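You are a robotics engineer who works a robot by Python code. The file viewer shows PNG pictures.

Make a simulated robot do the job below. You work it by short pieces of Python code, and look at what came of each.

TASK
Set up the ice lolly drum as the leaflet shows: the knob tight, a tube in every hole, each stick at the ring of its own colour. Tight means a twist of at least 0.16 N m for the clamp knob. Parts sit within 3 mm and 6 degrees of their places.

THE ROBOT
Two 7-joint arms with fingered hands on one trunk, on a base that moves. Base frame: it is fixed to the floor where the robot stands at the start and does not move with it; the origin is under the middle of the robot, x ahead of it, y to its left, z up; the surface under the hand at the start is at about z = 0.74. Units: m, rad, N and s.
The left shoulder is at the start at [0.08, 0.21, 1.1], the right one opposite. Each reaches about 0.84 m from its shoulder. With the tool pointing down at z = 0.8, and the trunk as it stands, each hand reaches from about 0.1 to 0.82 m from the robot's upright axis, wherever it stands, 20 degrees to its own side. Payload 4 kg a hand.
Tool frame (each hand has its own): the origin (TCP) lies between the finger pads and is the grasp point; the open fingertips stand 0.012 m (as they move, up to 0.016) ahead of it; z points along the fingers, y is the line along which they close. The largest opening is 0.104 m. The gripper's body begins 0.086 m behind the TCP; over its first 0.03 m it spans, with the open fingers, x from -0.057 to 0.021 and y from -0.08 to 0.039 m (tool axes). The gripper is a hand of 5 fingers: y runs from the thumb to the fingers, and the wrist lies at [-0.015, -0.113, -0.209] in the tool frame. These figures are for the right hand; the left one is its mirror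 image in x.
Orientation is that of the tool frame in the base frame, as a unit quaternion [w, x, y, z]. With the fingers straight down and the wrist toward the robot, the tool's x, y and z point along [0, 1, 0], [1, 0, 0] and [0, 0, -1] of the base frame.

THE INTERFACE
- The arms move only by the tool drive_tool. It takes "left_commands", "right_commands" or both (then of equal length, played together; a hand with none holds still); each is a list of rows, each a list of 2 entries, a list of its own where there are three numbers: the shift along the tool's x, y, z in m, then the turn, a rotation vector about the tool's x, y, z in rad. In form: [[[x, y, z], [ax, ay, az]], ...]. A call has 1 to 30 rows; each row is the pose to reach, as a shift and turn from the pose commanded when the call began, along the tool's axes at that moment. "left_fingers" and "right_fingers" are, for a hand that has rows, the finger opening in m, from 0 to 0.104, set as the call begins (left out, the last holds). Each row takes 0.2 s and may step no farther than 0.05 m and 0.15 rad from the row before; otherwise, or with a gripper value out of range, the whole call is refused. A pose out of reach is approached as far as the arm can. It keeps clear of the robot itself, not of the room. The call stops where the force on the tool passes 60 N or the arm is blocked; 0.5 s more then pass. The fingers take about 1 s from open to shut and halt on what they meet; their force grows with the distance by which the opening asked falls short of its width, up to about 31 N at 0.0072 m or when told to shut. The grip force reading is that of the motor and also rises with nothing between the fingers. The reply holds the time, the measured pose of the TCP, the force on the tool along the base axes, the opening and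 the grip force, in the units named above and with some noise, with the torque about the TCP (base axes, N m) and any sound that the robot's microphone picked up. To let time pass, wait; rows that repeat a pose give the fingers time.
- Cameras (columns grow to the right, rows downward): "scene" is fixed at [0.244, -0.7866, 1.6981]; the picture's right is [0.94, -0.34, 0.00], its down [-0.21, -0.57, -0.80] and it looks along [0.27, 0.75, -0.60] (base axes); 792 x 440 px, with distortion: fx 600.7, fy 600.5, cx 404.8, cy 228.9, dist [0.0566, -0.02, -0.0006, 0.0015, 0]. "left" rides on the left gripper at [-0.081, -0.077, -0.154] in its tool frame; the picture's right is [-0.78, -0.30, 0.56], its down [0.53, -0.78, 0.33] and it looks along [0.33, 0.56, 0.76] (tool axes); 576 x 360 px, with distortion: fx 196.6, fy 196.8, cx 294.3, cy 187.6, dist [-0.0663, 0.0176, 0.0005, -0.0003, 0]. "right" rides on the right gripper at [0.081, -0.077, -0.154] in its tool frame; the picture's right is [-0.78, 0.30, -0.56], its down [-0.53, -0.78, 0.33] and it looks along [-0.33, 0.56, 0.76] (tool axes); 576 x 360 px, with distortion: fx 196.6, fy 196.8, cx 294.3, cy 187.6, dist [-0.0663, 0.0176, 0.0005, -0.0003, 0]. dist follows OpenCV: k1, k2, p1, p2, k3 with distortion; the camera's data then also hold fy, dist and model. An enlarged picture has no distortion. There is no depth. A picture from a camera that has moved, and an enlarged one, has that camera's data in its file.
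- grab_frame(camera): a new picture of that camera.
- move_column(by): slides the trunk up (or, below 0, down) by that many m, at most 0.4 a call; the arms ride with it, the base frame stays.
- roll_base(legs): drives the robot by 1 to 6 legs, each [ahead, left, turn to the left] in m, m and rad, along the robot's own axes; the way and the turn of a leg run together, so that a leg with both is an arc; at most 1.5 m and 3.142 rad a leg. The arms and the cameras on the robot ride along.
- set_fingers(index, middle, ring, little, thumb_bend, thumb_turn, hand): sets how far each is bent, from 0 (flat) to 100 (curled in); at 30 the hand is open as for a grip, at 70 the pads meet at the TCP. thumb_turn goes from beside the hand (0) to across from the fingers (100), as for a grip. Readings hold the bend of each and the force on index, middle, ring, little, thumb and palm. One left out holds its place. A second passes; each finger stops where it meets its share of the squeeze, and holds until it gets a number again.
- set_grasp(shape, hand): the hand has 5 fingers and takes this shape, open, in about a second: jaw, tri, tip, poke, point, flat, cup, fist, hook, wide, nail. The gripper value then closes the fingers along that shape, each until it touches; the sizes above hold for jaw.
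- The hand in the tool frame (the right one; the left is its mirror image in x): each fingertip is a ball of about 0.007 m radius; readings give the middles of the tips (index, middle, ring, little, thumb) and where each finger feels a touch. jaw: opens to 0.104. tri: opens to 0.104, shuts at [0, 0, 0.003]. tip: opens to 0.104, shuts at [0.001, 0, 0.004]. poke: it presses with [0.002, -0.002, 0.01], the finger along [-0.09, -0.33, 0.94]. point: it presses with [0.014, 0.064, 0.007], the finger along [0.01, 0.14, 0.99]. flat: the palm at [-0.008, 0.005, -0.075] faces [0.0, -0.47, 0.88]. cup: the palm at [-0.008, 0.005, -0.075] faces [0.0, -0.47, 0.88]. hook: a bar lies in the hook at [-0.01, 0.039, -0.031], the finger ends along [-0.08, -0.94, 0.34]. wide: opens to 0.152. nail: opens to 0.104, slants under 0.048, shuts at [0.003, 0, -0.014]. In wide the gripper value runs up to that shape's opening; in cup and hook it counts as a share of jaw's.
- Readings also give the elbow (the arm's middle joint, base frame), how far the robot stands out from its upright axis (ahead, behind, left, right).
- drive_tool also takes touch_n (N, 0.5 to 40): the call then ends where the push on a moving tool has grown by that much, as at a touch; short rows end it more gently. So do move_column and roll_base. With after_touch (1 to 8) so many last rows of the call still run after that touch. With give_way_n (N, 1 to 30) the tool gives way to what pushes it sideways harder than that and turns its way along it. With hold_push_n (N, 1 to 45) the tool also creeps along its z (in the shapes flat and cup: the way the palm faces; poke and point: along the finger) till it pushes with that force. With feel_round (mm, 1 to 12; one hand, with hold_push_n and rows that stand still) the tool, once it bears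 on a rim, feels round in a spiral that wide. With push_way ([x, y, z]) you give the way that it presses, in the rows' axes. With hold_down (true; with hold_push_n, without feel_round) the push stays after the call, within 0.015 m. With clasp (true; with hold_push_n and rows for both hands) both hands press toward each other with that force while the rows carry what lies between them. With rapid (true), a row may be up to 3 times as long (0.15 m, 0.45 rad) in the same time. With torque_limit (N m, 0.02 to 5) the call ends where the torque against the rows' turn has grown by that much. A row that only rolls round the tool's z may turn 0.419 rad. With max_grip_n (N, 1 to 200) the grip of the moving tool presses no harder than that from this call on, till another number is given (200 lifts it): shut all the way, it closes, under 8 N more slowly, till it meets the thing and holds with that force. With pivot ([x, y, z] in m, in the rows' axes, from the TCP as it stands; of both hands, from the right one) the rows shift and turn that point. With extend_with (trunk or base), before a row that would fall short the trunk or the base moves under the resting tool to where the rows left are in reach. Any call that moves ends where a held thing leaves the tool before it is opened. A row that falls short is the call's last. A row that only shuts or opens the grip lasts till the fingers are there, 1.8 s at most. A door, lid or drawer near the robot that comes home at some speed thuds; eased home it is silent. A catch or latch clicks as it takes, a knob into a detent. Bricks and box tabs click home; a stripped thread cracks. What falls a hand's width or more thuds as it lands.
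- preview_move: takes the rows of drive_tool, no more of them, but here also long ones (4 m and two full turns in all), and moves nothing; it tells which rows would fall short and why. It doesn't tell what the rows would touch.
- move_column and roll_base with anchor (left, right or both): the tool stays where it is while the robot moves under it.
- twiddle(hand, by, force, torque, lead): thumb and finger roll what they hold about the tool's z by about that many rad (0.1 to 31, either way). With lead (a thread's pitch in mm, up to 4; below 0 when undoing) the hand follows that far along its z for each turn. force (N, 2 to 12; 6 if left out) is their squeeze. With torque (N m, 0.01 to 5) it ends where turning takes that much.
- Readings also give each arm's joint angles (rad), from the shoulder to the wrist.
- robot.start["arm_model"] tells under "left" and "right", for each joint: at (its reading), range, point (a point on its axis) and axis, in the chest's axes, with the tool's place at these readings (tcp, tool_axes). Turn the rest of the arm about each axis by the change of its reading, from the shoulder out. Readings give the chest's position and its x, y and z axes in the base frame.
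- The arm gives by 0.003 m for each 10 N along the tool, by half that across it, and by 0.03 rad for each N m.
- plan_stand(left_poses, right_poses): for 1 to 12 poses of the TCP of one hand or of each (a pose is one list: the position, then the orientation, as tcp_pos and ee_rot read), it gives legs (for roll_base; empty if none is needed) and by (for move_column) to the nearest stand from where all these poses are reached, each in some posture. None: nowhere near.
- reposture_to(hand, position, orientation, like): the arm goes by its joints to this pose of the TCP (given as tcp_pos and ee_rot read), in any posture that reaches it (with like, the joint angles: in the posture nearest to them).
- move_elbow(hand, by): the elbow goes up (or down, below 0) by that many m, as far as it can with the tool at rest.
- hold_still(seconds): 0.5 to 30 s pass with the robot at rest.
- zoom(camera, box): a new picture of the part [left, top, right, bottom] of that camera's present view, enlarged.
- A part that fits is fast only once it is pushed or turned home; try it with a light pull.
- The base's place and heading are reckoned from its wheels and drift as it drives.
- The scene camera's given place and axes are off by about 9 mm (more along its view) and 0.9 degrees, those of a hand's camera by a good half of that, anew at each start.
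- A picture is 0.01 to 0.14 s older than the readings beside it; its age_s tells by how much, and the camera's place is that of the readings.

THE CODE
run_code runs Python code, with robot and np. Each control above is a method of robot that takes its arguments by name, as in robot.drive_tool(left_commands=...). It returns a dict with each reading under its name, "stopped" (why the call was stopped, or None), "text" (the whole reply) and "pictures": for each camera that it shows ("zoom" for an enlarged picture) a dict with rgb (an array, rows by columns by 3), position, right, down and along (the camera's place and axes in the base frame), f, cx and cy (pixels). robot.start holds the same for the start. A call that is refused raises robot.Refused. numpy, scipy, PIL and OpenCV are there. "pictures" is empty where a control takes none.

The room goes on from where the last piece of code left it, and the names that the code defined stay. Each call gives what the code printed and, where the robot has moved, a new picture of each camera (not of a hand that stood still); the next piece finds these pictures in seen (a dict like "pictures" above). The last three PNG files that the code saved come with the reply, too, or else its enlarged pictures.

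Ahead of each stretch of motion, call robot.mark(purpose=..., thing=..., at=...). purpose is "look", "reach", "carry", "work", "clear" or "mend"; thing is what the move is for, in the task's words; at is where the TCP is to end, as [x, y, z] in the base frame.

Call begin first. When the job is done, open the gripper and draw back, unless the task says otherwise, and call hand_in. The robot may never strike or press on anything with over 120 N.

Request:
begin()

```text
The code runs in /workdir/runs/start0.
t: 0.0
left_tcp_pos: [0.4438, 0.3102, 1.04]
left_ee_rot: [0.0, 0.707, 0.707, -0.002]
left_contact_force: [-0.2, 0.1, -0.6]
left_moment: [0.03, -0.01, 0.02]
left_gripper_width: 0.1038
left_gripper_force: 0.0
left_shape: jaw
left_bend: [30.0, 30.0, 30.0, 30.0, 30.0, 97.0]
left_finger forces: [0.0, 0.0, 0.0, 0.0, 0.0, 0.1]
left_fingertips: [[-0.0058, 0.0579, 0.0028], [0.011, 0.059, 0.0042], [0.028, 0.0601, 0.0], [0.0429, 0.0561, -0.0192], [-0.0002, -0.0589, 0.0014]]
left_joint angles: [0.998, 1.288, -0.614, 1.922, 1.094, -2.014, 0.447]
left_elbow: [0.2241, 0.455, 1.0045]
right_tcp_pos: [0.4911, -0.0472, 1.0347]
right_ee_rot: [0.001, 0.707, 0.707, -0.001]
right_contact_force: [0.1, -0.4, -0.1]
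right_moment: [0.02, -0.01, -0.01]
right_gripper_width: 0.1038
right_gripper_force: 0.0
right_shape: jaw
right_bend: [30.0, 30.0, 30.0, 30.0, 30.0, 97.0]
right_finger forces: [0.0, 0.0, 0.1, 0.0, 0.0, 0.0]
right_fingertips: [[0.0055, 0.058, 0.0035], [-0.0104, 0.0595, 0.0045], [-0.0286, 0.0588, 0.0003], [-0.0422, 0.0568, -0.0185], [-0.0002, -0.0601, 0.0025]]
right_joint angles: [-0.85, 1.213, 0.476, 1.726, -0.855, -2.014, -0.197]
right_elbow: [0.2553, 0.0053, 0.9799]
trunk travel left (down, up): [-0.475, 0.365]
robot x, y, heading: [0.0046, 0.0013, -0.002]
stands out: [0.567, 0.27, 0.531, 0.299]
chest position: [0.0025, 0.0017, 1.0996]
chest axes: [[1.0, 0.0, -0.0025], [0.0, 1.0, -0.0015], [0.0025, 0.0015, 1.0]]
at 0 s; pictures: scene, right, left
```

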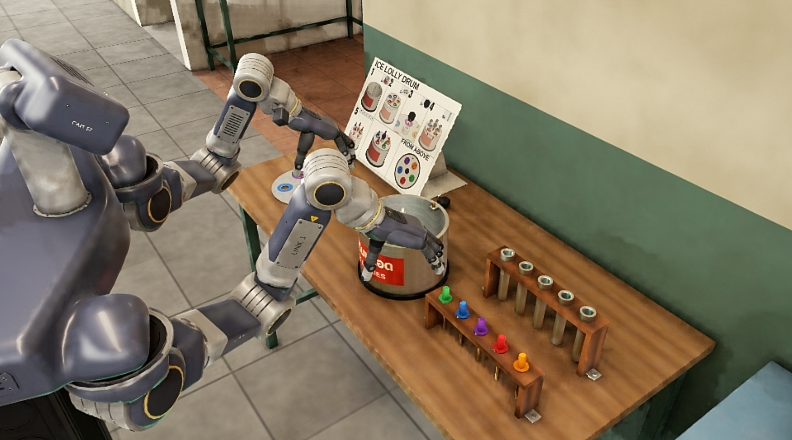

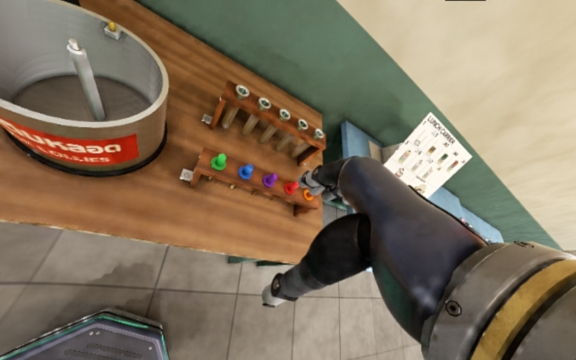

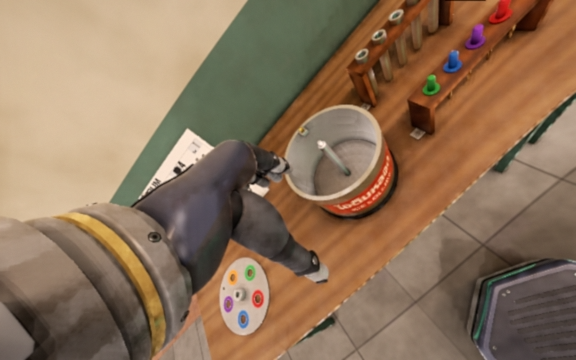

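```python
from PIL import Image
import numpy as np
print(robot.start.keys())
print(robot.start['arm_model'])
for k,p in robot.start['pictures'].items():
    print(k,{a:b for a,b in p.items() if a!='rgb'})
def sv(p,name,scale=1):
    im=Image.fromarray(p['rgb'])
    if scale!=1: im=im.resize((int(im.width*scale),int(im.height*scale)),Image.LANCZOS)
    im.save(name)
z=robot.zoom(camera='scene',box=[335,50,475,200])
p=z['pictures']['zoom'];print({a:b for a,b in p.items() if a!='rgb'},p['rgb'].shape)
sv(p,'leaf.png')
```

```text
dict_keys(['stopped', 'text', 't', 'left_tcp_pos', 'left_ee_rot', 'left_contact_force', 'left_moment', 'left_gripper_width', 'left_gripper_force', 'left_shape', 'left_bend', 'left_finger forces', 'left_fingertips', 'left_joint angles', 'left_elbow', 'right_tcp_pos', 'right_ee_rot', 'right_contact_force', 'right_moment', 'right_gripper_width', 'right_gripper_force', 'right_shape', 'right_bend', 'right_finger forces', 'right_fingertips', 'right_joint angles', 'right_elbow', 'trunk travel left (down, up)', 'robot x, y, heading', 'stands out', 'chest position', 'chest axes', 'pictures', 'arm_model'])
{'left': {'at': [0.99815, 1.28858, -0.61453, 1.92091, 1.09467, -2.01376, 0.44698], 'range': [[-1.8675, 1.8675], [-1.15192, 2.16421], [-2.56563, 2.56563], [0.03491, 2.56563], [-2.86234, 2.86234], [-2.00713, 2.00713], [-3.00197, 3.00197]], 'point': [[0.0771, 0.2083, 0.0706], [0.0773, 0.2084, 0.0006], [0.1242, 0.281, -0.0242], [0.2215, 0.4531, -0.0979], [0.2451, 0.4011, -0.0182], [0.3247, 0.3212, 0.1518], [0.367, 0.3213, 0.096]], 'axis': [[-0.0025, -0.0015, 1.0], [0.8404, -0.5419, 0.0013], [-0.5211, -0.8076, 0.2761], [0.601, -0.5769, -0.5532], [-0.3905, 0.3919, -0.833], [-0.3443, -0.9014, -0.2627], [-0.6041, -0.0015, 0.7969]], 'slides': [False, False, False,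 False, False, False, False], 'tcp': [0.4388, 0.3066, -0.0572], 'tool_axes': [[-0.0001, 1.0, 0.0017], [1.0, 0.0001, 0.0028], [0.0028, 0.0017, -1.0]]}, 'right': {'at': [-0.8505, 1.21318, 0.47717, 1.72543, -0.85469, -2.01376, -0.19652], 'range': [[-1.8675, 1.8675], [-1.15192, 2.16421], [-2.56563, 2.56563], [0.03491, 2.56563], [-2.86234, 2.86234], [-2.00713, 2.00713], [-3.00197, 3.00197]], 'point': [[0.0771, -0.2117, 0.07], [0.0773, -0.2116, 0.0], [0.133, -0.1482, -0.0313], [0.2519, 0.0012, -0.1209], [0.2809, -0.0296, -0.0324], [0.3719, -0.066, 0.1465], [0.4143, -0.0659, 0.0907]], 'axis': [[0.0025, 0.0015, -1.0], [0.7517, -0.6596, 0.0009], [0.6187, 0.7046, -0.3474], [0.5628, -0.7061, -0.4298], [0.4463, -0.1781, 0.877], [-0.1554, -0.9805, -0.1201], [0.6049, 0.0016, -0.7963]], 'slides': [False, False, False, False, False, False, False], 'tcp': [0.4862, -0.0506, -0.0623], 'tool_axes': [[0.0, 1.0, 0.002], [1.0, 0.0, 0.0038], [0.0038, 0.002, -1.0]]}}
scene {'position': array([ 0.244 , -0.7866,  1.6981]), 'right': array([ 0.9394, -0.3428,  0.    ]), 'down': array([-0.2065, -0.5658, -0.7982]), 'along': array([ 0.2736,  0.7499, -0.6023]), 'f': 600.7, 'cx': 404.8, 'cy': 228.9, 'fy': 600.5, 'dist': array([ 0.0566, -0.02  , -0.0006,  0.0015,  0.    ]), 'model': 'radial', 'age_s': 0.113}
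right {'position': array([0.4147, 0.034 , 1.1885]), 'right': array([ 0.2968, -0.7754,  0.5575]), 'down': array([-0.7779, -0.5348, -0.3299]), 'along': array([ 0.5539, -0.3358, -0.7618]), 'f': 196.6, 'cx': 294.3, 'cy': 187.6, 'fy': 196.8, 'dist': array([-0.0663,  0.0176,  0.0005, -0.0003,  0.    ]), 'model': 'radial', 'age_s': 0.023}
left {'position': array([0.3674, 0.2295, 1.194 ]), 'right': array([-0.2981, -0.777 , -0.5544]), 'down': array([-0.7773,  0.5348, -0.3316]), 'along': array([ 0.554 ,  0.332 , -0.7634]), 'f': 196.6, 'cx': 294.3, 'cy': 187.6, 'fy': 196.8, 'dist': array([-0.0663,  0.0176,  0.0005, -0.0003,  0.    ]), 'model': 'radial', 'age_s': 0.04}
{'position': array([ 0.244 , -0.7866,  1.6981]), 'right': array([ 0.9394, -0.3428,  0.    ]), 'down': array([-0.2065, -0.5658, -0.7982]), 'along': array([ 0.2736,  0.7499, -0.6023]), 'f': 1774.3, 'cx': 395.4, 'cy': 525.8, 'age_s': 0.113} (441, 792, 3)
at 0 s; pictures: leaf.png
```

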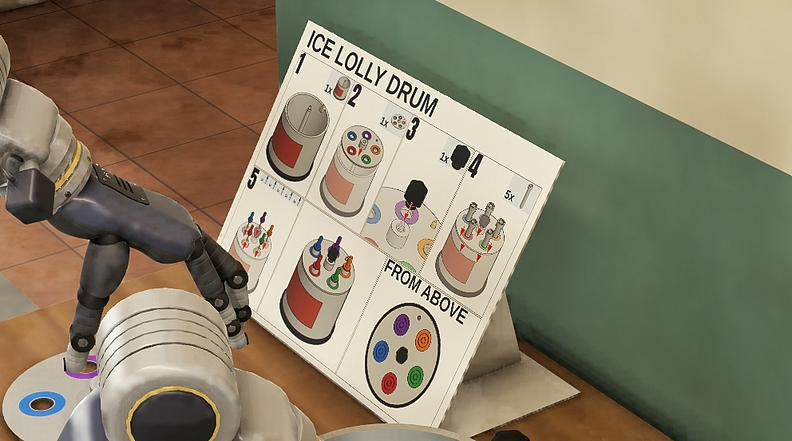

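```python
def zm(cam,box,name,scale=1):
    z=robot.zoom(camera=cam,box=box);p=z['pictures']['zoom'];sv(p,name,scale);return p
zm('scene',[352,58,430,130],'a.png',1.6)
zm('scene',[385,88,463,160],'b.png',1.6)
zm('scene',[345,115,440,195],'c.png',1.6)
```

```text
at 0 s; pictures: a.png, b.png, c.png
```

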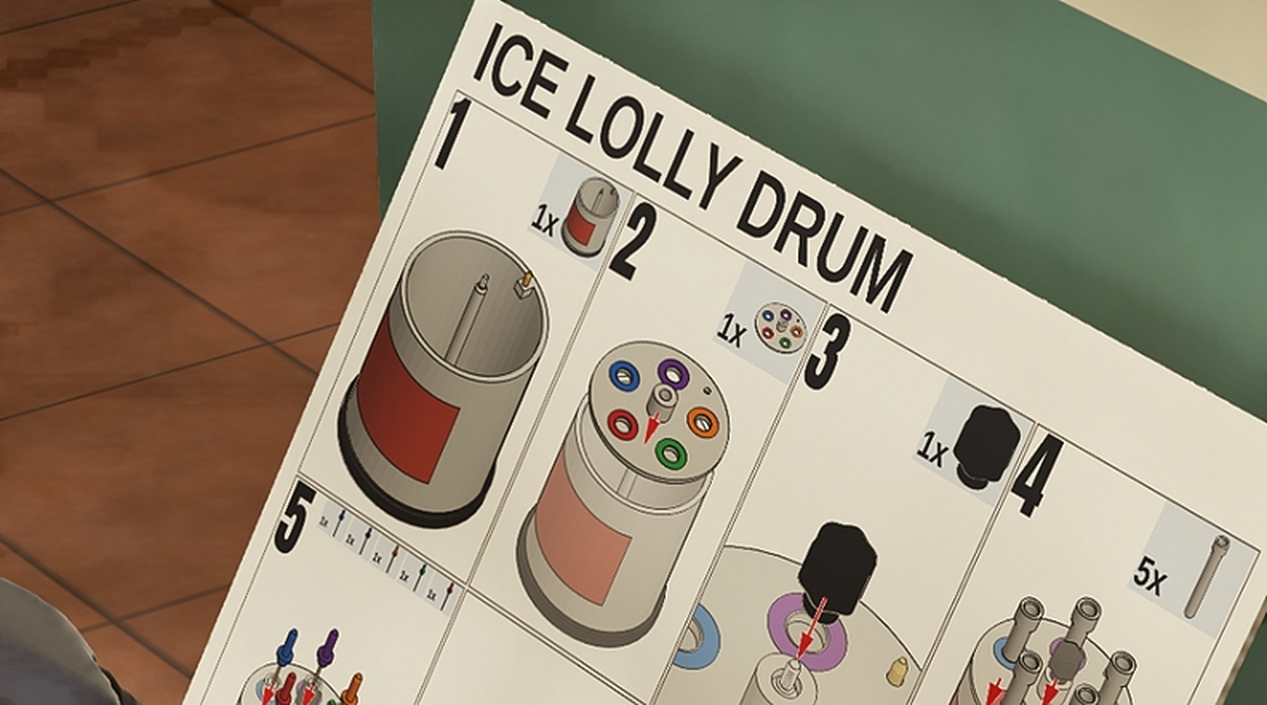

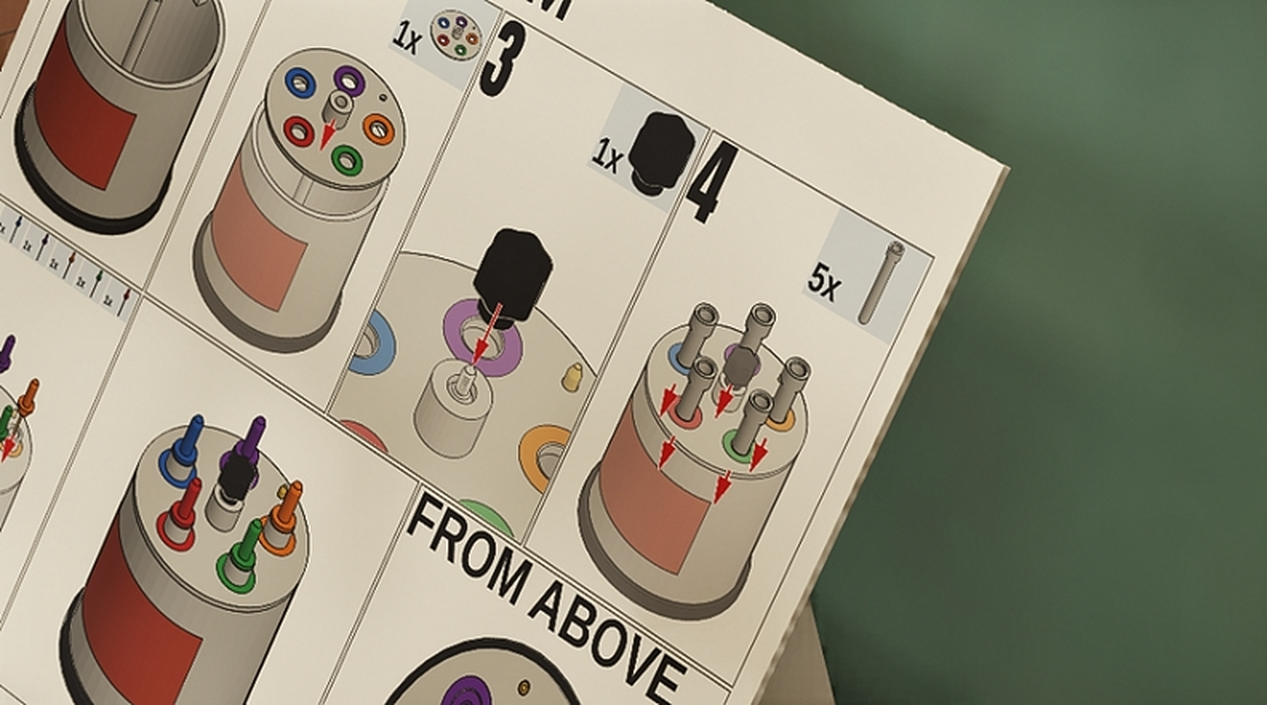

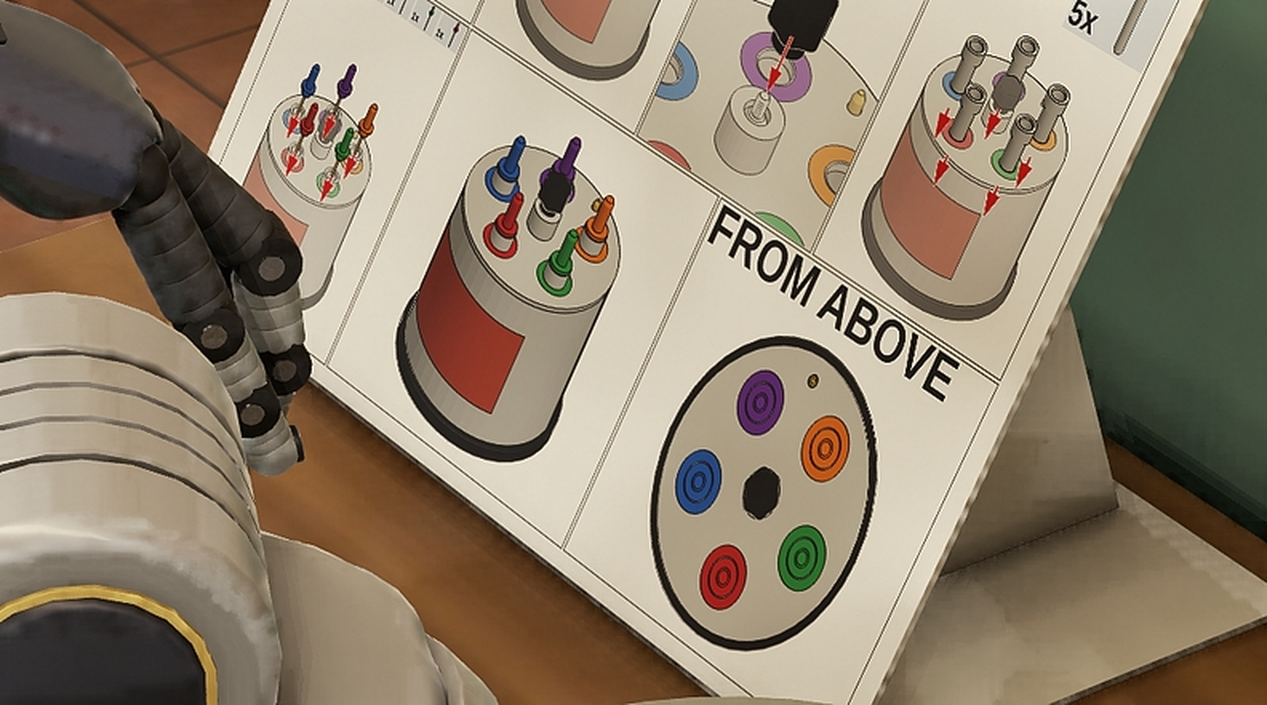

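```python
P={}
P['s_drum']=zm('scene',[345,180,475,305],'a.png',1.6)
P['s_rack']=zm('scene',[415,235,625,430],'b.png',1.6)
P['s_lid']=zm('scene',[255,150,345,215],'c.png',1.6)
```

```text
at 0 s; pictures: a.png, b.png, c.png
```

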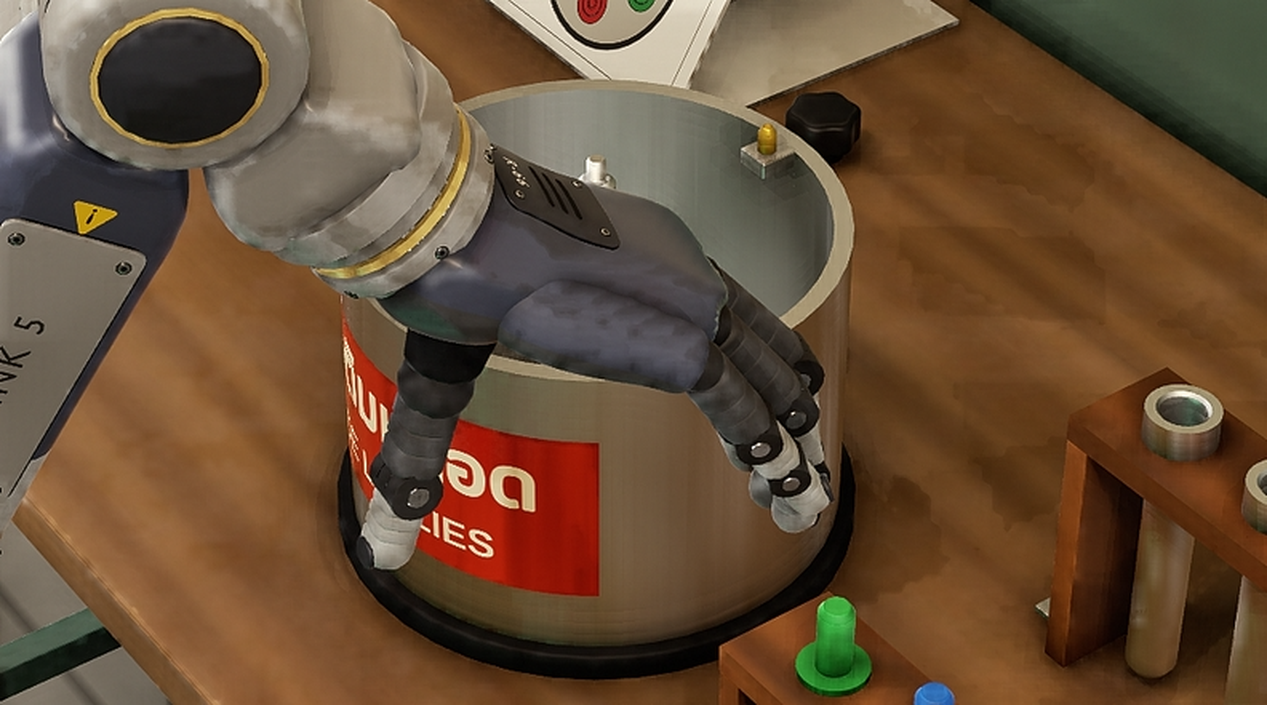

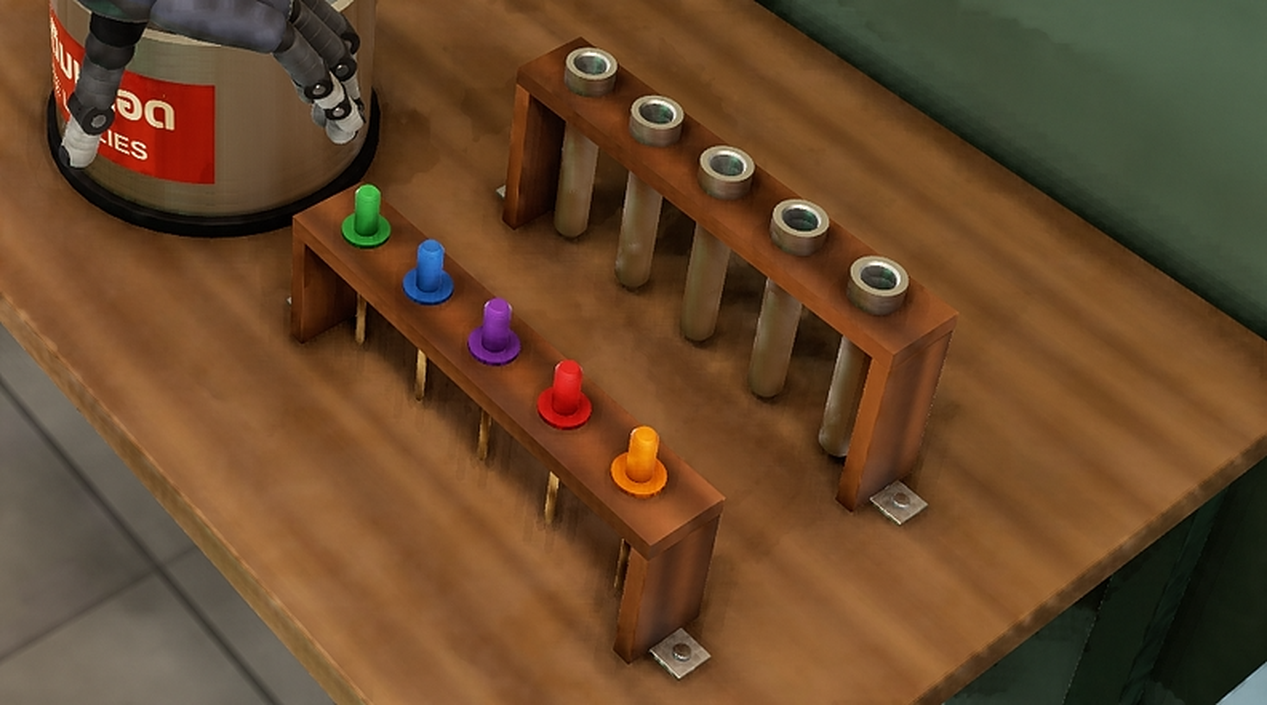

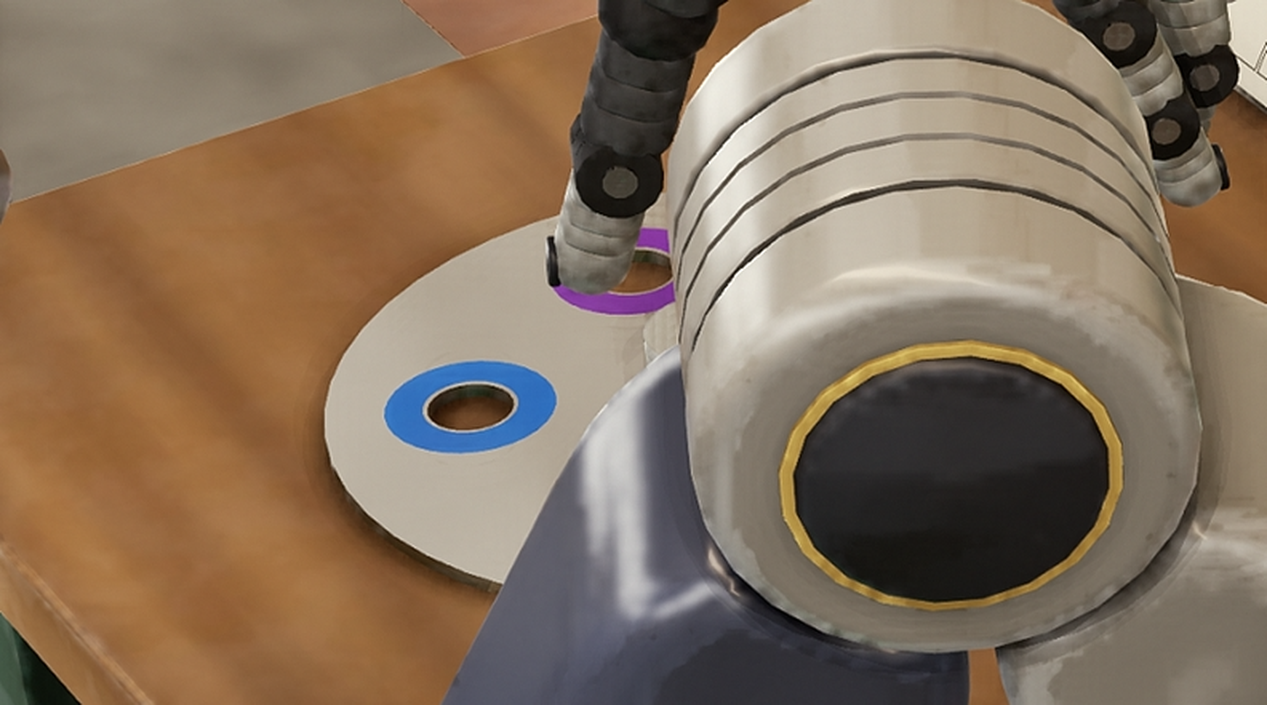

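```python
P['l_lid']=zm('left',[195,245,295,345],'a.png',2)
P['l_drum']=zm('left',[275,95,410,225],'b.png',2)
P['r_drum']=zm('right',[0,0,190,180],'c.png',2)
```

```text
at 0 s; pictures: a.png, b.png, c.png
```

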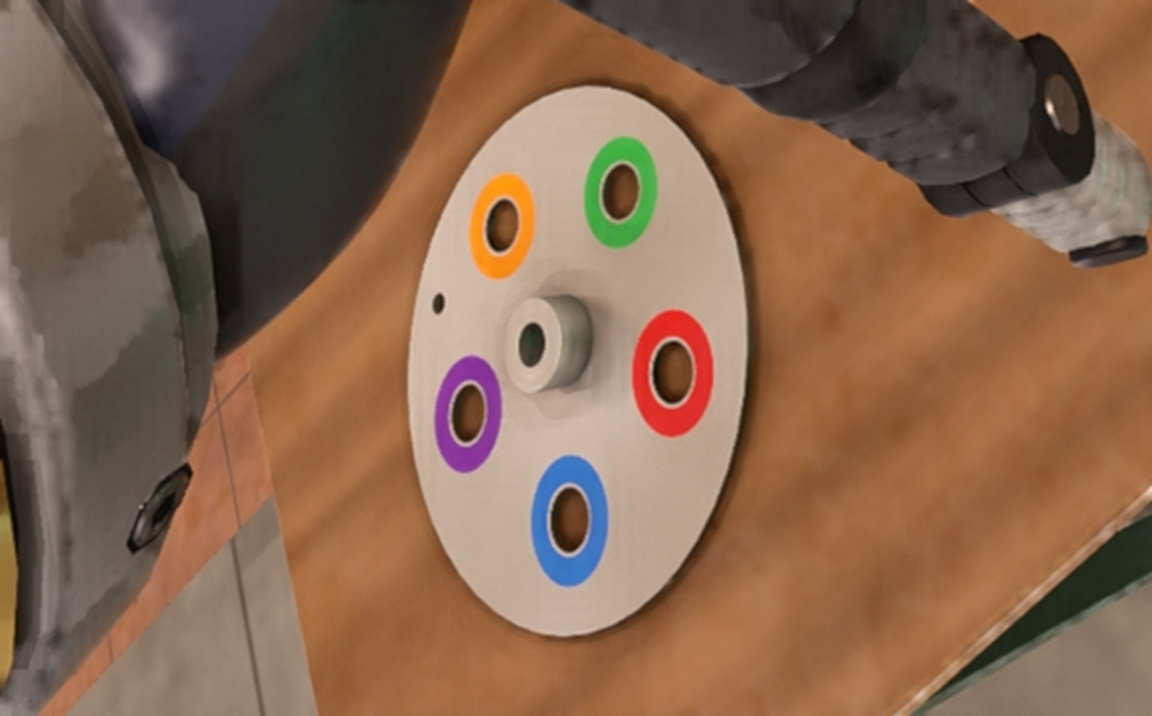

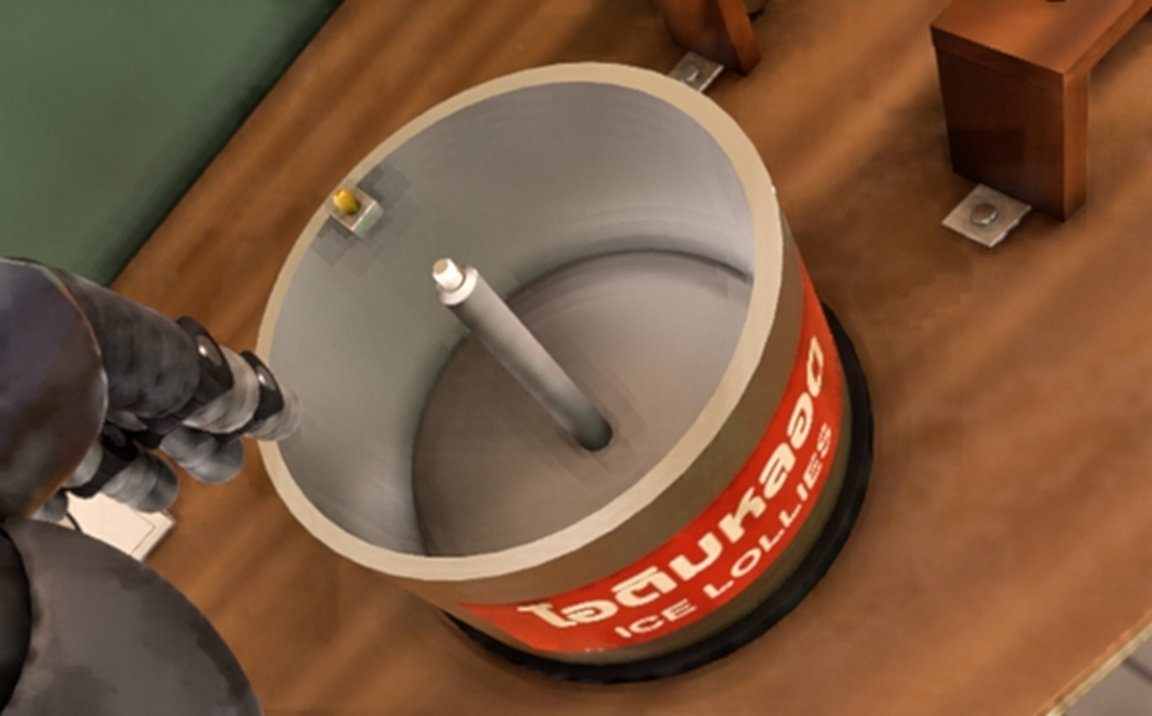

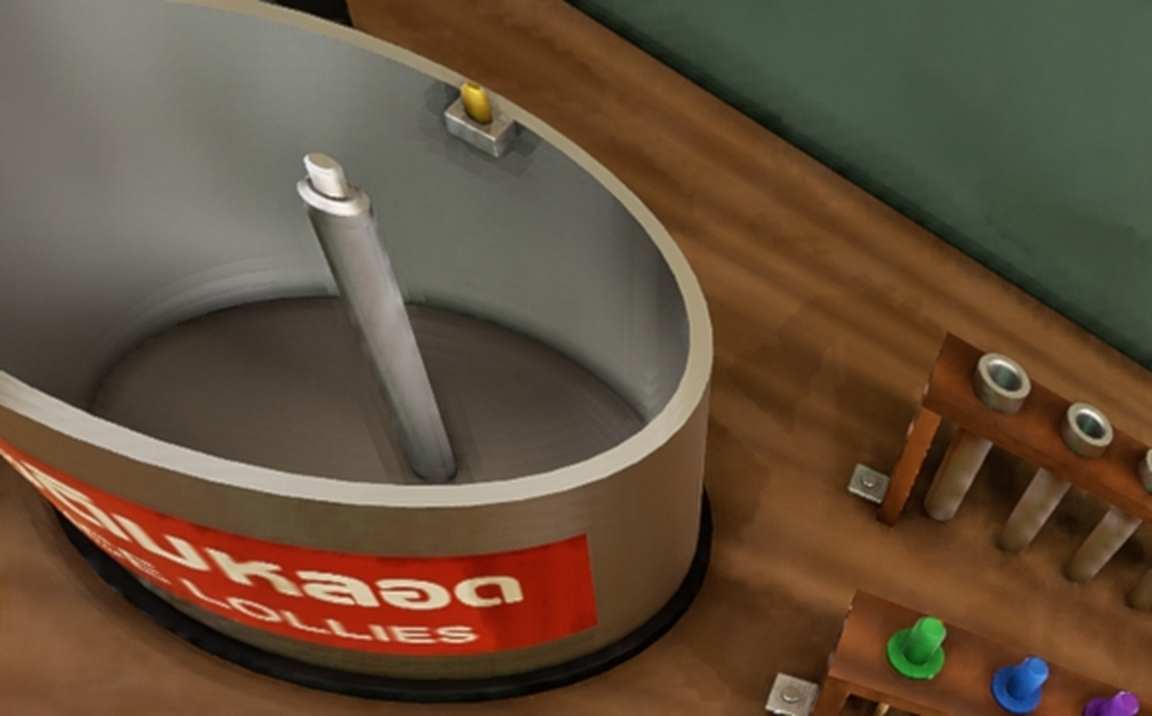

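```python
import cv2
from scipy.spatial.transform import Rotation as Rot
from scipy.optimize import least_squares
np.set_printoptions(precision=4,suppress=True,linewidth=160)
def ray(p,u,v,s=1):
    u=(u+.5)/s-.5; v=(v+.5)/s-.5
    if 'dist' in p and p.get('dist') is not None:
        K=np.array([[p['f'],0,p['cx']],[0,p.get('fy',p['f']),p['cy']],[0,0,1.]])
        x,y=cv2.undistortPointsIter(np.array([[[u,v]]],float),K,np.array(p['dist'],float),None,None,(3,50,1e-9))[0,0]
    else:
        x=(u-p['cx'])/p['f'];y=(v-p['cy'])/p['f']
    d=np.array(p['along'])+x*np.array(p['right'])+y*np.array(p['down'])
    return np.array(p['position'],float),d/np.linalg.norm(d)
def proj(p,X,s=1):
    X=np.asarray(X,float);d=X-np.array(p['position'])
    zc=d@np.array(p['along']);x=d@np.array(p['right'])/zc;y=d@np.array(p['down'])/zc
    if 'dist' in p and p.get('dist') is not None:
        k1,k2,p1,p2,k3=p['dist'];r2=x*x+y*y;k=1+k1*r2+k2*r2*r2+k3*r2**3
        x,y=x*k+2*p1*x*y+p2*(r2+2*x*x),y*k+p1*(r2+2*y*y)+2*p2*x*y
    u=p['f']*x+p['cx'];v=p.get('fy',p['f'])*y+p['cy']
    return np.stack([(u+.5)*s-.5,(v+.5)*s-.5],-1)
def onz(r,z):
    o,d=r;return o+d*(z-o[2])/d[2]
def tri(*rs):
    A=np.zeros((3,3));b=np.zeros(3)
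    for o,d in rs:
        M=np.eye(3)-np.outer(d,d);A+=M;b+=M@o
    X=np.linalg.solve(A,b)
    return X,np.array([np.linalg.norm(np.cross(X-o,d)) for o,d in rs])
print('post top',tri(ray(P['s_drum'],596,159,1.6),ray(P['l_drum'],443,268,2),ray(P['r_drum'],318,160,2)))
print('pin top',tri(ray(P['s_drum'],767,126,1.6),ray(P['l_drum'],340,195,2),ray(P['r_drum'],470,87,2)))
print('green top',tri(ray(P['s_drum'],837,606,1.6),ray(P['r_drum'],933,627,2)))
print('tube1 top',tri(ray(P['s_drum'],1183,407,1.6),ray(P['r_drum'],1003,375,2)))
print('blue hole',tri(ray(P['s_lid'],470,406,1.6),ray(P['l_lid'],569,520,2)))
print('screw stick rack',tri(ray(P['l_drum'],983,213,2),ray(P['r_drum'],791,694,2)))
print('screw tube rack',tri(ray(P['l_drum'],695,72,2),ray(P['r_drum'],869,481,2)))
P['l_rack']=zm('left',[335,0,535,145],'a.png',2)
P['r_rack']=zm('right',[170,70,340,215],'b.png',2)
P['s_knob']=zm('scene',[420,185,465,220],'c.png',1.6)
```

```text
post top (array([0.6193, 0.2717, 0.9124]), array([0.007 , 0.006 , 0.0119]))
pin top (array([0.7058, 0.2974, 0.8911]), array([0.0062, 0.007 , 0.012 ]))
green top (array([0.6345, 0.0478, 0.8489]), array([0.006, 0.006]))
tube1 top (array([0.8065, 0.1001, 0.8559]), array([0.0036, 0.0036]))
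blue hole (array([0.4219, 0.7295, 0.7302]), array([0.0001, 0.0001]))
screw stick rack (array([0.6051, 0.0926, 0.7597]), array([0.0091, 0.0091]))
screw tube rack (array([0.7568, 0.1361, 0.7639]), array([0.008, 0.008]))
at 0 s; pictures: a.png, b.png, c.png
```

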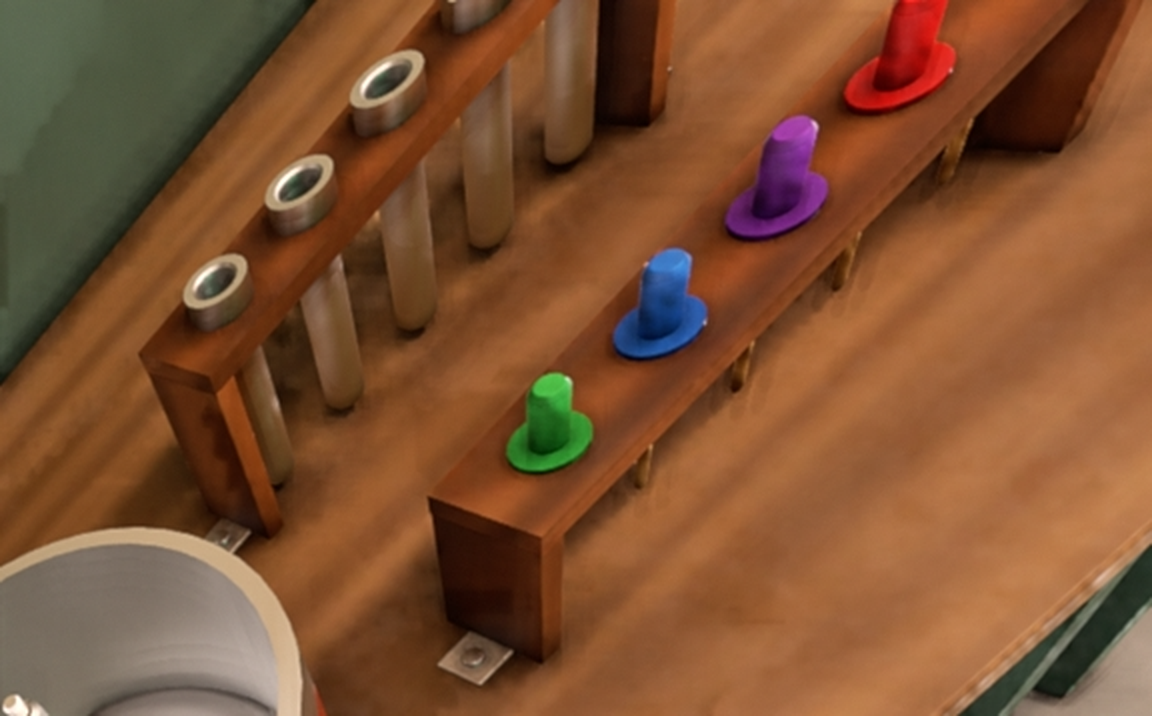

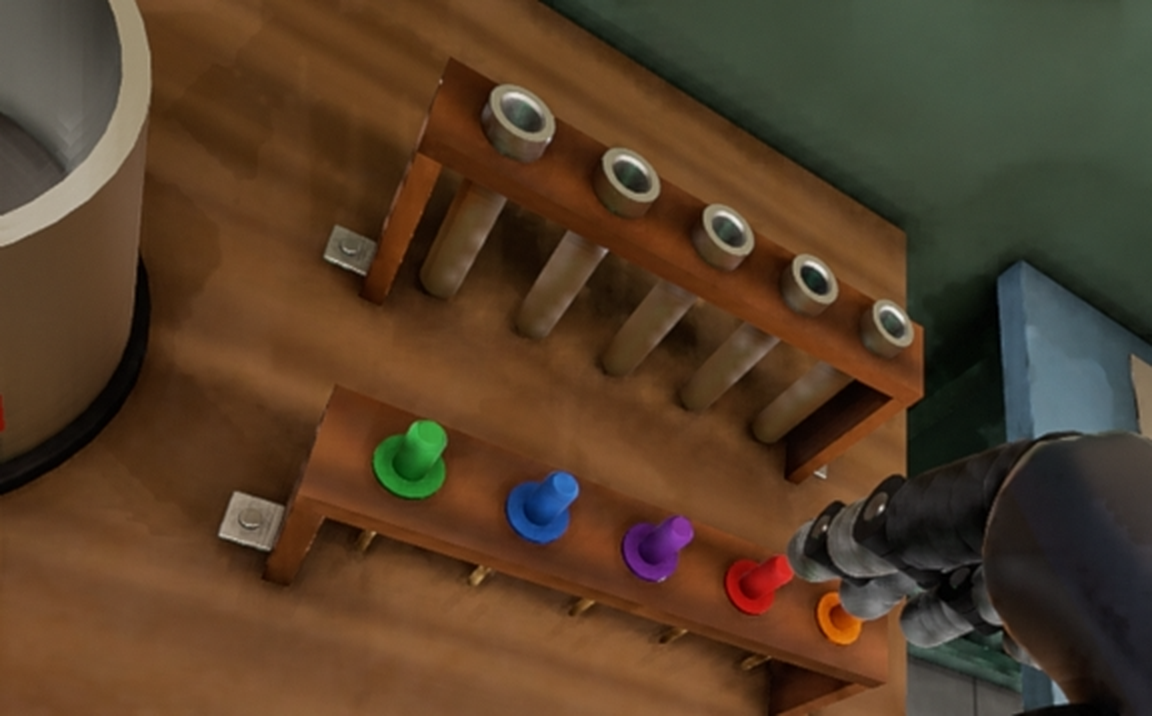

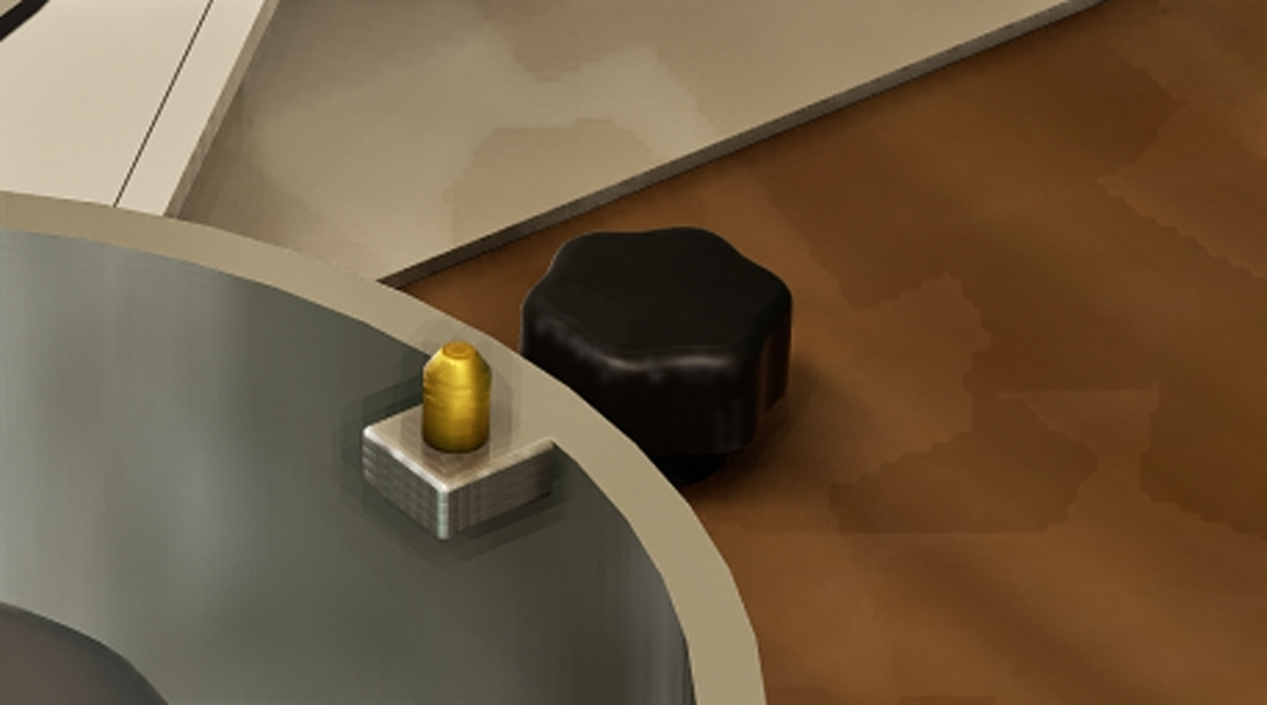

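```python
OBS=[] # (picture key, point name, u, v, scale)
def ob(k,s,**pts):
    for n,(u,v) in pts.items(): OBS.append((k,n,u,v,s))
ob('s_rack',1.6,t1=(591,64),t2=(657,113),t3=(726,163),t4=(800,217),t5=(878,274),sg=(368,191),sb=(431,246),sp=(498,305),sr=(569,367),so=(645,433),
   rk1=(293,217),rk2=(581,37),rk3=(518,68),rk4=(957,316),rk5=(892,355),rk6=(724,499),rk7=(650,545),scr3=(901,497),scr4=(682,651))
ob('r_rack',2,t1=(520,112),t2=(629,173),t3=(726,229),t4=(812,278),t5=(890,321),sg=(428,433),sb=(564,484),sp=(680,527),
   rk1=(297,497),rk2=(449,58),rk3=(418,148),rk4=(923,325),rk5=(922,395),rk7=(886,683),scr1=(251,517),scr2=(349,246))
ob('l_rack',2,t1=(216,279),t2=(300,181),t3=(388,78),sg=(552,383),sb=(671,259),sp=(797,126),rk1=(544,537),rk2=(140,354),rk3=(213,377),scr1=(473,656),scr2=(226,539))
ob('s_drum',1.6,post=(596,159)); ob('s_knob',1.6,pin=(459,350))
ob('l_drum',2,post=(443,268),pin=(340,195)); ob('r_drum',2,post=(318,160),pin=(470,87))
ob('s_lid',1.6,lb=(470,406)); ob('l_lid',2,lb=(569,520))
camof={'s':'scene','l':'left','r':'right'}
def corr(p,d):
    # d: 3 shifts along camera right/down/along, 3 rotations about them
    Rm=np.stack([p['right'],p['down'],p['along']],1); U,_,Vt=np.linalg.svd(Rm);Rm=U@Vt
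    q=dict(p);q['position']=np.array(p['position'])+Rm@d[:3]
    R2=Rm@Rot.from_rotvec(d[3:6]).as_matrix()
    q['right'],q['down'],q['along']=R2.T
    return q
names=sorted({o[1] for o in OBS if sum(1 for a in OBS if a[1]==o[1])>1})
X0=np.array([tri(*[ray(P[k],u,v,s) for k,n,u,v,s in OBS if n==m])[0] for m in names])
def res(x):
    D={'s':x[:6],'l':x[6:12],'r':x[12:18]};X=dict(zip(names,x[18:].reshape(-1,3)))
    r=[]
    for k,n,u,v,s in OBS:
        if n in X: r+=list((proj(corr(P[k],D[k[0]]),X[n],s)-[u,v])/1.5)
    r+=list(x[:3]/0.006)+list(x[3:6]/0.009)
    for i in (6,12): r+=list(x[i:i+3]/0.003)+list(x[i+3:i+6]/0.006)
    for g in (['t1','t2','t3','t4','t5'],['sg','sb','sp'],['rk2','rk3','rk4','rk5'],['rk1','rk7'],['scr1','scr2']):
        zz=np.array([X[n][2] for n in g]); r+=list((zz-zz.mean())/0.0003)
    r.append((X['lb'][2]-X['scr1'][2]-0.001)/0.003)
    return np.array(r)
so=least_squares(res,np.r_[np.zeros(18),X0.ravel()],loss='soft_l1')
print(so.x[:18].reshape(3,6));print(np.round(so.fun,1))
XX=dict(zip(names,so.x[18:].reshape(-1,3)))
for n in names: print(n,XX[n])
D0={'s':so.x[:6],'l':so.x[6:12],'r':so.x[12:18]}
```

```text
[[-0.0016  0.0003  0.0006  0.0022 -0.0075 -0.0011]
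 [ 0.0005  0.0031 -0.0045 -0.0162  0.0011  0.0073]
 [ 0.0008 -0.0042  0.0052  0.0027  0.0037  0.0057]]
[ 0.4 -0.4  0.2 -0.8 -0.   0.1 -0.4  0.1 -0.3  0.   0.2 -0.1  0.1  0.2 -0.1 -0.2  0.1  0.2  0.   0.4 -1.2  0.9  0.6 -1.   0.3 -0.1 -0.1  0.3  0.4  0.3  0.4
  0.5  0.1 -0.2  0.5 -0.4  0.5 -0.3  0.3  0.  -0.6 -0.2  0.1  0.2 -0.3 -1.4 -0.7 -0.4  1.5 -8.2 -0.6  2.6 -0.4  0.3 -0.1 -0.2  0.3 -0.1 -0.4  1.2  0.1  1.2
 -0.   0.4  0.1  0.1  0.1  0.6  0.2 -0.3 -0.1 -0.1  0.9  0.   0.3 -0.8  0.3  0.6  0.   0.4 -1.  -0.8 -0.  -0.4 -0.1  0.3 -0.7 -0.4 -0.8 -0.7 -0.2  1.2 -0.1
 -0.2  0.1 -0.3  0.4  0.2 -0.3  0.   0.1  0.2 -0.8 -0.1  0.2  1.  -1.5 -2.7  0.2  1.2  0.3 -1.4  1.7  0.4  0.6  0.9  0.2  0.   0.  -0.1 -0.1  0.1 -0.1 -0.1
 -0.1 -0.   0.1  0.1 -0.1  0.1 -0.   0.  -0.6]
lb [0.4078 0.7329 0.7355]
pin [0.6992 0.2971 0.8945]
post [0.6138 0.2721 0.9149]
rk1 [0.5916 0.0727 0.8291]
rk2 [0.8054 0.134  0.8579]
rk3 [0.7543 0.1197 0.8579]
rk4 [ 0.8843 -0.1456  0.858 ]
rk5 [ 0.8352 -0.1586  0.858 ]
rk7 [ 0.6716 -0.2055  0.8291]
sb [ 0.6414 -0.0065  0.8614]
scr1 [0.6148 0.092  0.7363]
scr2 [0.7767 0.1385 0.7363]
sg [0.6264 0.0465 0.8615]
sp [ 0.6564 -0.0592  0.8614]
t1 [0.7902 0.0937 0.8725]
t2 [0.8053 0.0409 0.8725]
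t3 [ 0.82   -0.0118  0.8725]
t4 [ 0.8352 -0.0644  0.8724]
t5 [ 0.8506 -0.1168  0.8724]
at 0 s; pictures: none, as the robot has not moved
```

```python
C=lambda k:corr(P[k],D0[k[0]])
S0=corr(robot.start['pictures']['scene'],D0['s']);L0=corr(robot.start['pictures']['left'],D0['l']);R0=corr(robot.start['pictures']['right'],D0['r'])
zt=0.734
th=np.radians(16);Rt=np.array([[np.cos(th),-np.sin(th),0],[np.sin(th),np.cos(th),0],[0,0,1]])
O=np.array([0.6138,0.2721,0])
def T(X):return Rt.T@(X-O)
def show(n,X):print(n,X,'table frame',T(X))
show('edge',onz(ray(C('s_rack'),0,292,1.6),zt));show('edge',onz(ray(C('s_rack'),365,700,1.6),zt))
show('corner',onz(ray(C('s_lid'),5,205,1.6),zt))
show('corner far right',onz(ray(S0,716,343),zt))
show('knob top',onz(ray(C('s_knob'),657,290,1.6),zt+0.036))
show('knob l',onz(ray(C('s_knob'),523,310,1.6),zt+0.036));show('knob r',onz(ray(C('s_knob'),792,298,1.6),zt+0.036))
for n,(u,v) in dict(o=(502,225),g=(621,191),r=(673,372),b=(569,520),p=(468,413),small=(438,303),e1=(590,86),e2=(567,636),e3=(408,372),e4=(747,340)).items(): show(n,onz(ray(C('l_lid'),u,v,2),zt+0.004))
for z in (0.755,0.76,0.765): show('hub',onz(ray(C('l_lid'),532,344,2),z))
show('leaf',onz(ray(S0,420,199),zt));show('leaf base',onz(ray(S0,467,183),zt))
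for n in names: show(n,XX[n])
for (u,v) in [(590,63),(782,235),(440,579),(257,370)]: show('rim',onz(ray(C('l_drum'),u,v,2),0.88))
zm('scene',[200,180,420,400],'a.png',1.6)
zm('right',[0,260,240,360],'b.png',2)
zm('left',[380,120,576,360],'c.png',2)
```

```text
edge [0.4356 0.1658 0.734 ] table frame [-0.2006 -0.0531  0.734 ]
edge [ 0.5348 -0.1793  0.734 ] table frame [-0.2004 -0.4121  0.734 ]
corner [0.3031 0.8849 0.734 ] table frame [-0.1298  0.6747  0.734 ]
corner far right [ 1.1501 -0.175   0.734 ] table frame [ 0.3923 -0.5776  0.734 ]
knob top [0.8008 0.4693 0.77  ] table frame [0.2341 0.138  0.77  ]
knob l [0.7818 0.471  0.77  ] table frame [0.2163 0.1449 0.77  ]
knob r [0.8174 0.4612 0.77  ] table frame [0.2478 0.1257 0.77  ]
o [0.5327 0.7477 0.738 ] table frame [0.0531 0.4795 0.738 ]
g [0.5192 0.6705 0.738 ] table frame [0.0189 0.409  0.738 ]
r [0.4421 0.6597 0.738 ] table frame [-0.0582  0.4199  0.738 ]
b [0.4078 0.7305 0.738 ] table frame [-0.0717  0.4974  0.738 ]
p [0.4638 0.7845 0.738 ] table frame [-0.003   0.5339  0.738 ]
small [0.5147 0.7972 0.738 ] table frame [0.0495 0.5321 0.738 ]
e1 [0.5704 0.6781 0.738 ] table frame [0.0702 0.4022 0.738 ]
e2 [0.3699 0.7405 0.738 ] table frame [-0.1053  0.5175  0.738 ]
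e3 [0.4926 0.8228 0.738 ] table frame [0.0353 0.5628 0.738 ]
e4 [0.4409 0.6182 0.738 ] table frame [-0.0708  0.3803  0.738 ]
hub [0.4736 0.7195 0.755 ] table frame [-0.0115  0.4687  0.755 ]
hub [0.4723 0.7139 0.76  ] table frame [-0.0142  0.4637  0.76  ]
hub [0.4711 0.7084 0.765 ] table frame [-0.017   0.4587  0.765 ]
leaf [0.7598 0.5429 0.734 ] table frame [0.2149 0.22   0.734 ]
leaf base [0.9208 0.5742 0.734 ] table frame [0.3784 0.2058 0.734 ]
lb [0.4078 0.7329 0.7355] table frame [-0.071   0.4997  0.7355]
pin [0.6992 0.2971 0.8945] table frame [0.089  0.0005 0.8945]
post [0.6138 0.2721 0.9149] table frame [ 0.     -0.      0.9149]
rk1 [0.5916 0.0727 0.8291] table frame [-0.0763 -0.1855  0.8291]
rk2 [0.8054 0.134  0.8579] table frame [ 0.1461 -0.1856  0.8579]
rk3 [0.7543 0.1197 0.8579] table frame [ 0.093  -0.1852  0.8579]
rk4 [ 0.8843 -0.1456  0.858 ] table frame [ 0.1449 -0.476   0.858 ]
rk5 [ 0.8352 -0.1586  0.858 ] table frame [ 0.0941 -0.4751  0.858 ]
rk7 [ 0.6716 -0.2055  0.8291] table frame [-0.0761 -0.475   0.8291]
sb [ 0.6414 -0.0065  0.8614] table frame [-0.0503 -0.2754  0.8614]
scr1 [0.6148 0.092  0.7363] table frame [-0.0487 -0.1734  0.7363]
scr2 [0.7767 0.1385 0.7363] table frame [ 0.1197 -0.1733  0.7363]
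sg [0.6264 0.0465 0.8615] table frame [-0.0501 -0.2203  0.8615]
sp [ 0.6564 -0.0592  0.8614] table frame [-0.0503 -0.3302  0.8614]
t1 [0.7902 0.0937 0.8725] table frame [ 0.1204 -0.2201  0.8725]
t2 [0.8053 0.0409 0.8725] table frame [ 0.1204 -0.275   0.8725]
t3 [ 0.82   -0.0118  0.8725] table frame [ 0.12   -0.3298  0.8725]
t4 [ 0.8352 -0.0644  0.8724] table frame [ 0.12   -0.3845  0.8724]
t5 [ 0.8506 -0.1168  0.8724] table frame [ 0.1205 -0.4391  0.8724]
rim [0.6832 0.1904 0.88  ] table frame [ 0.0442 -0.0977  0.88  ]
rim [0.5686 0.1786 0.88  ] table frame [-0.0692 -0.0774  0.88  ]
rim [0.5293 0.3312 0.88  ] table frame [-0.065   0.0801  0.88  ]
rim [0.6618 0.3672 0.88  ] table frame [0.0724 0.0782 0.88  ]
at 0 s; pictures: a.png, b.png, c.png
```

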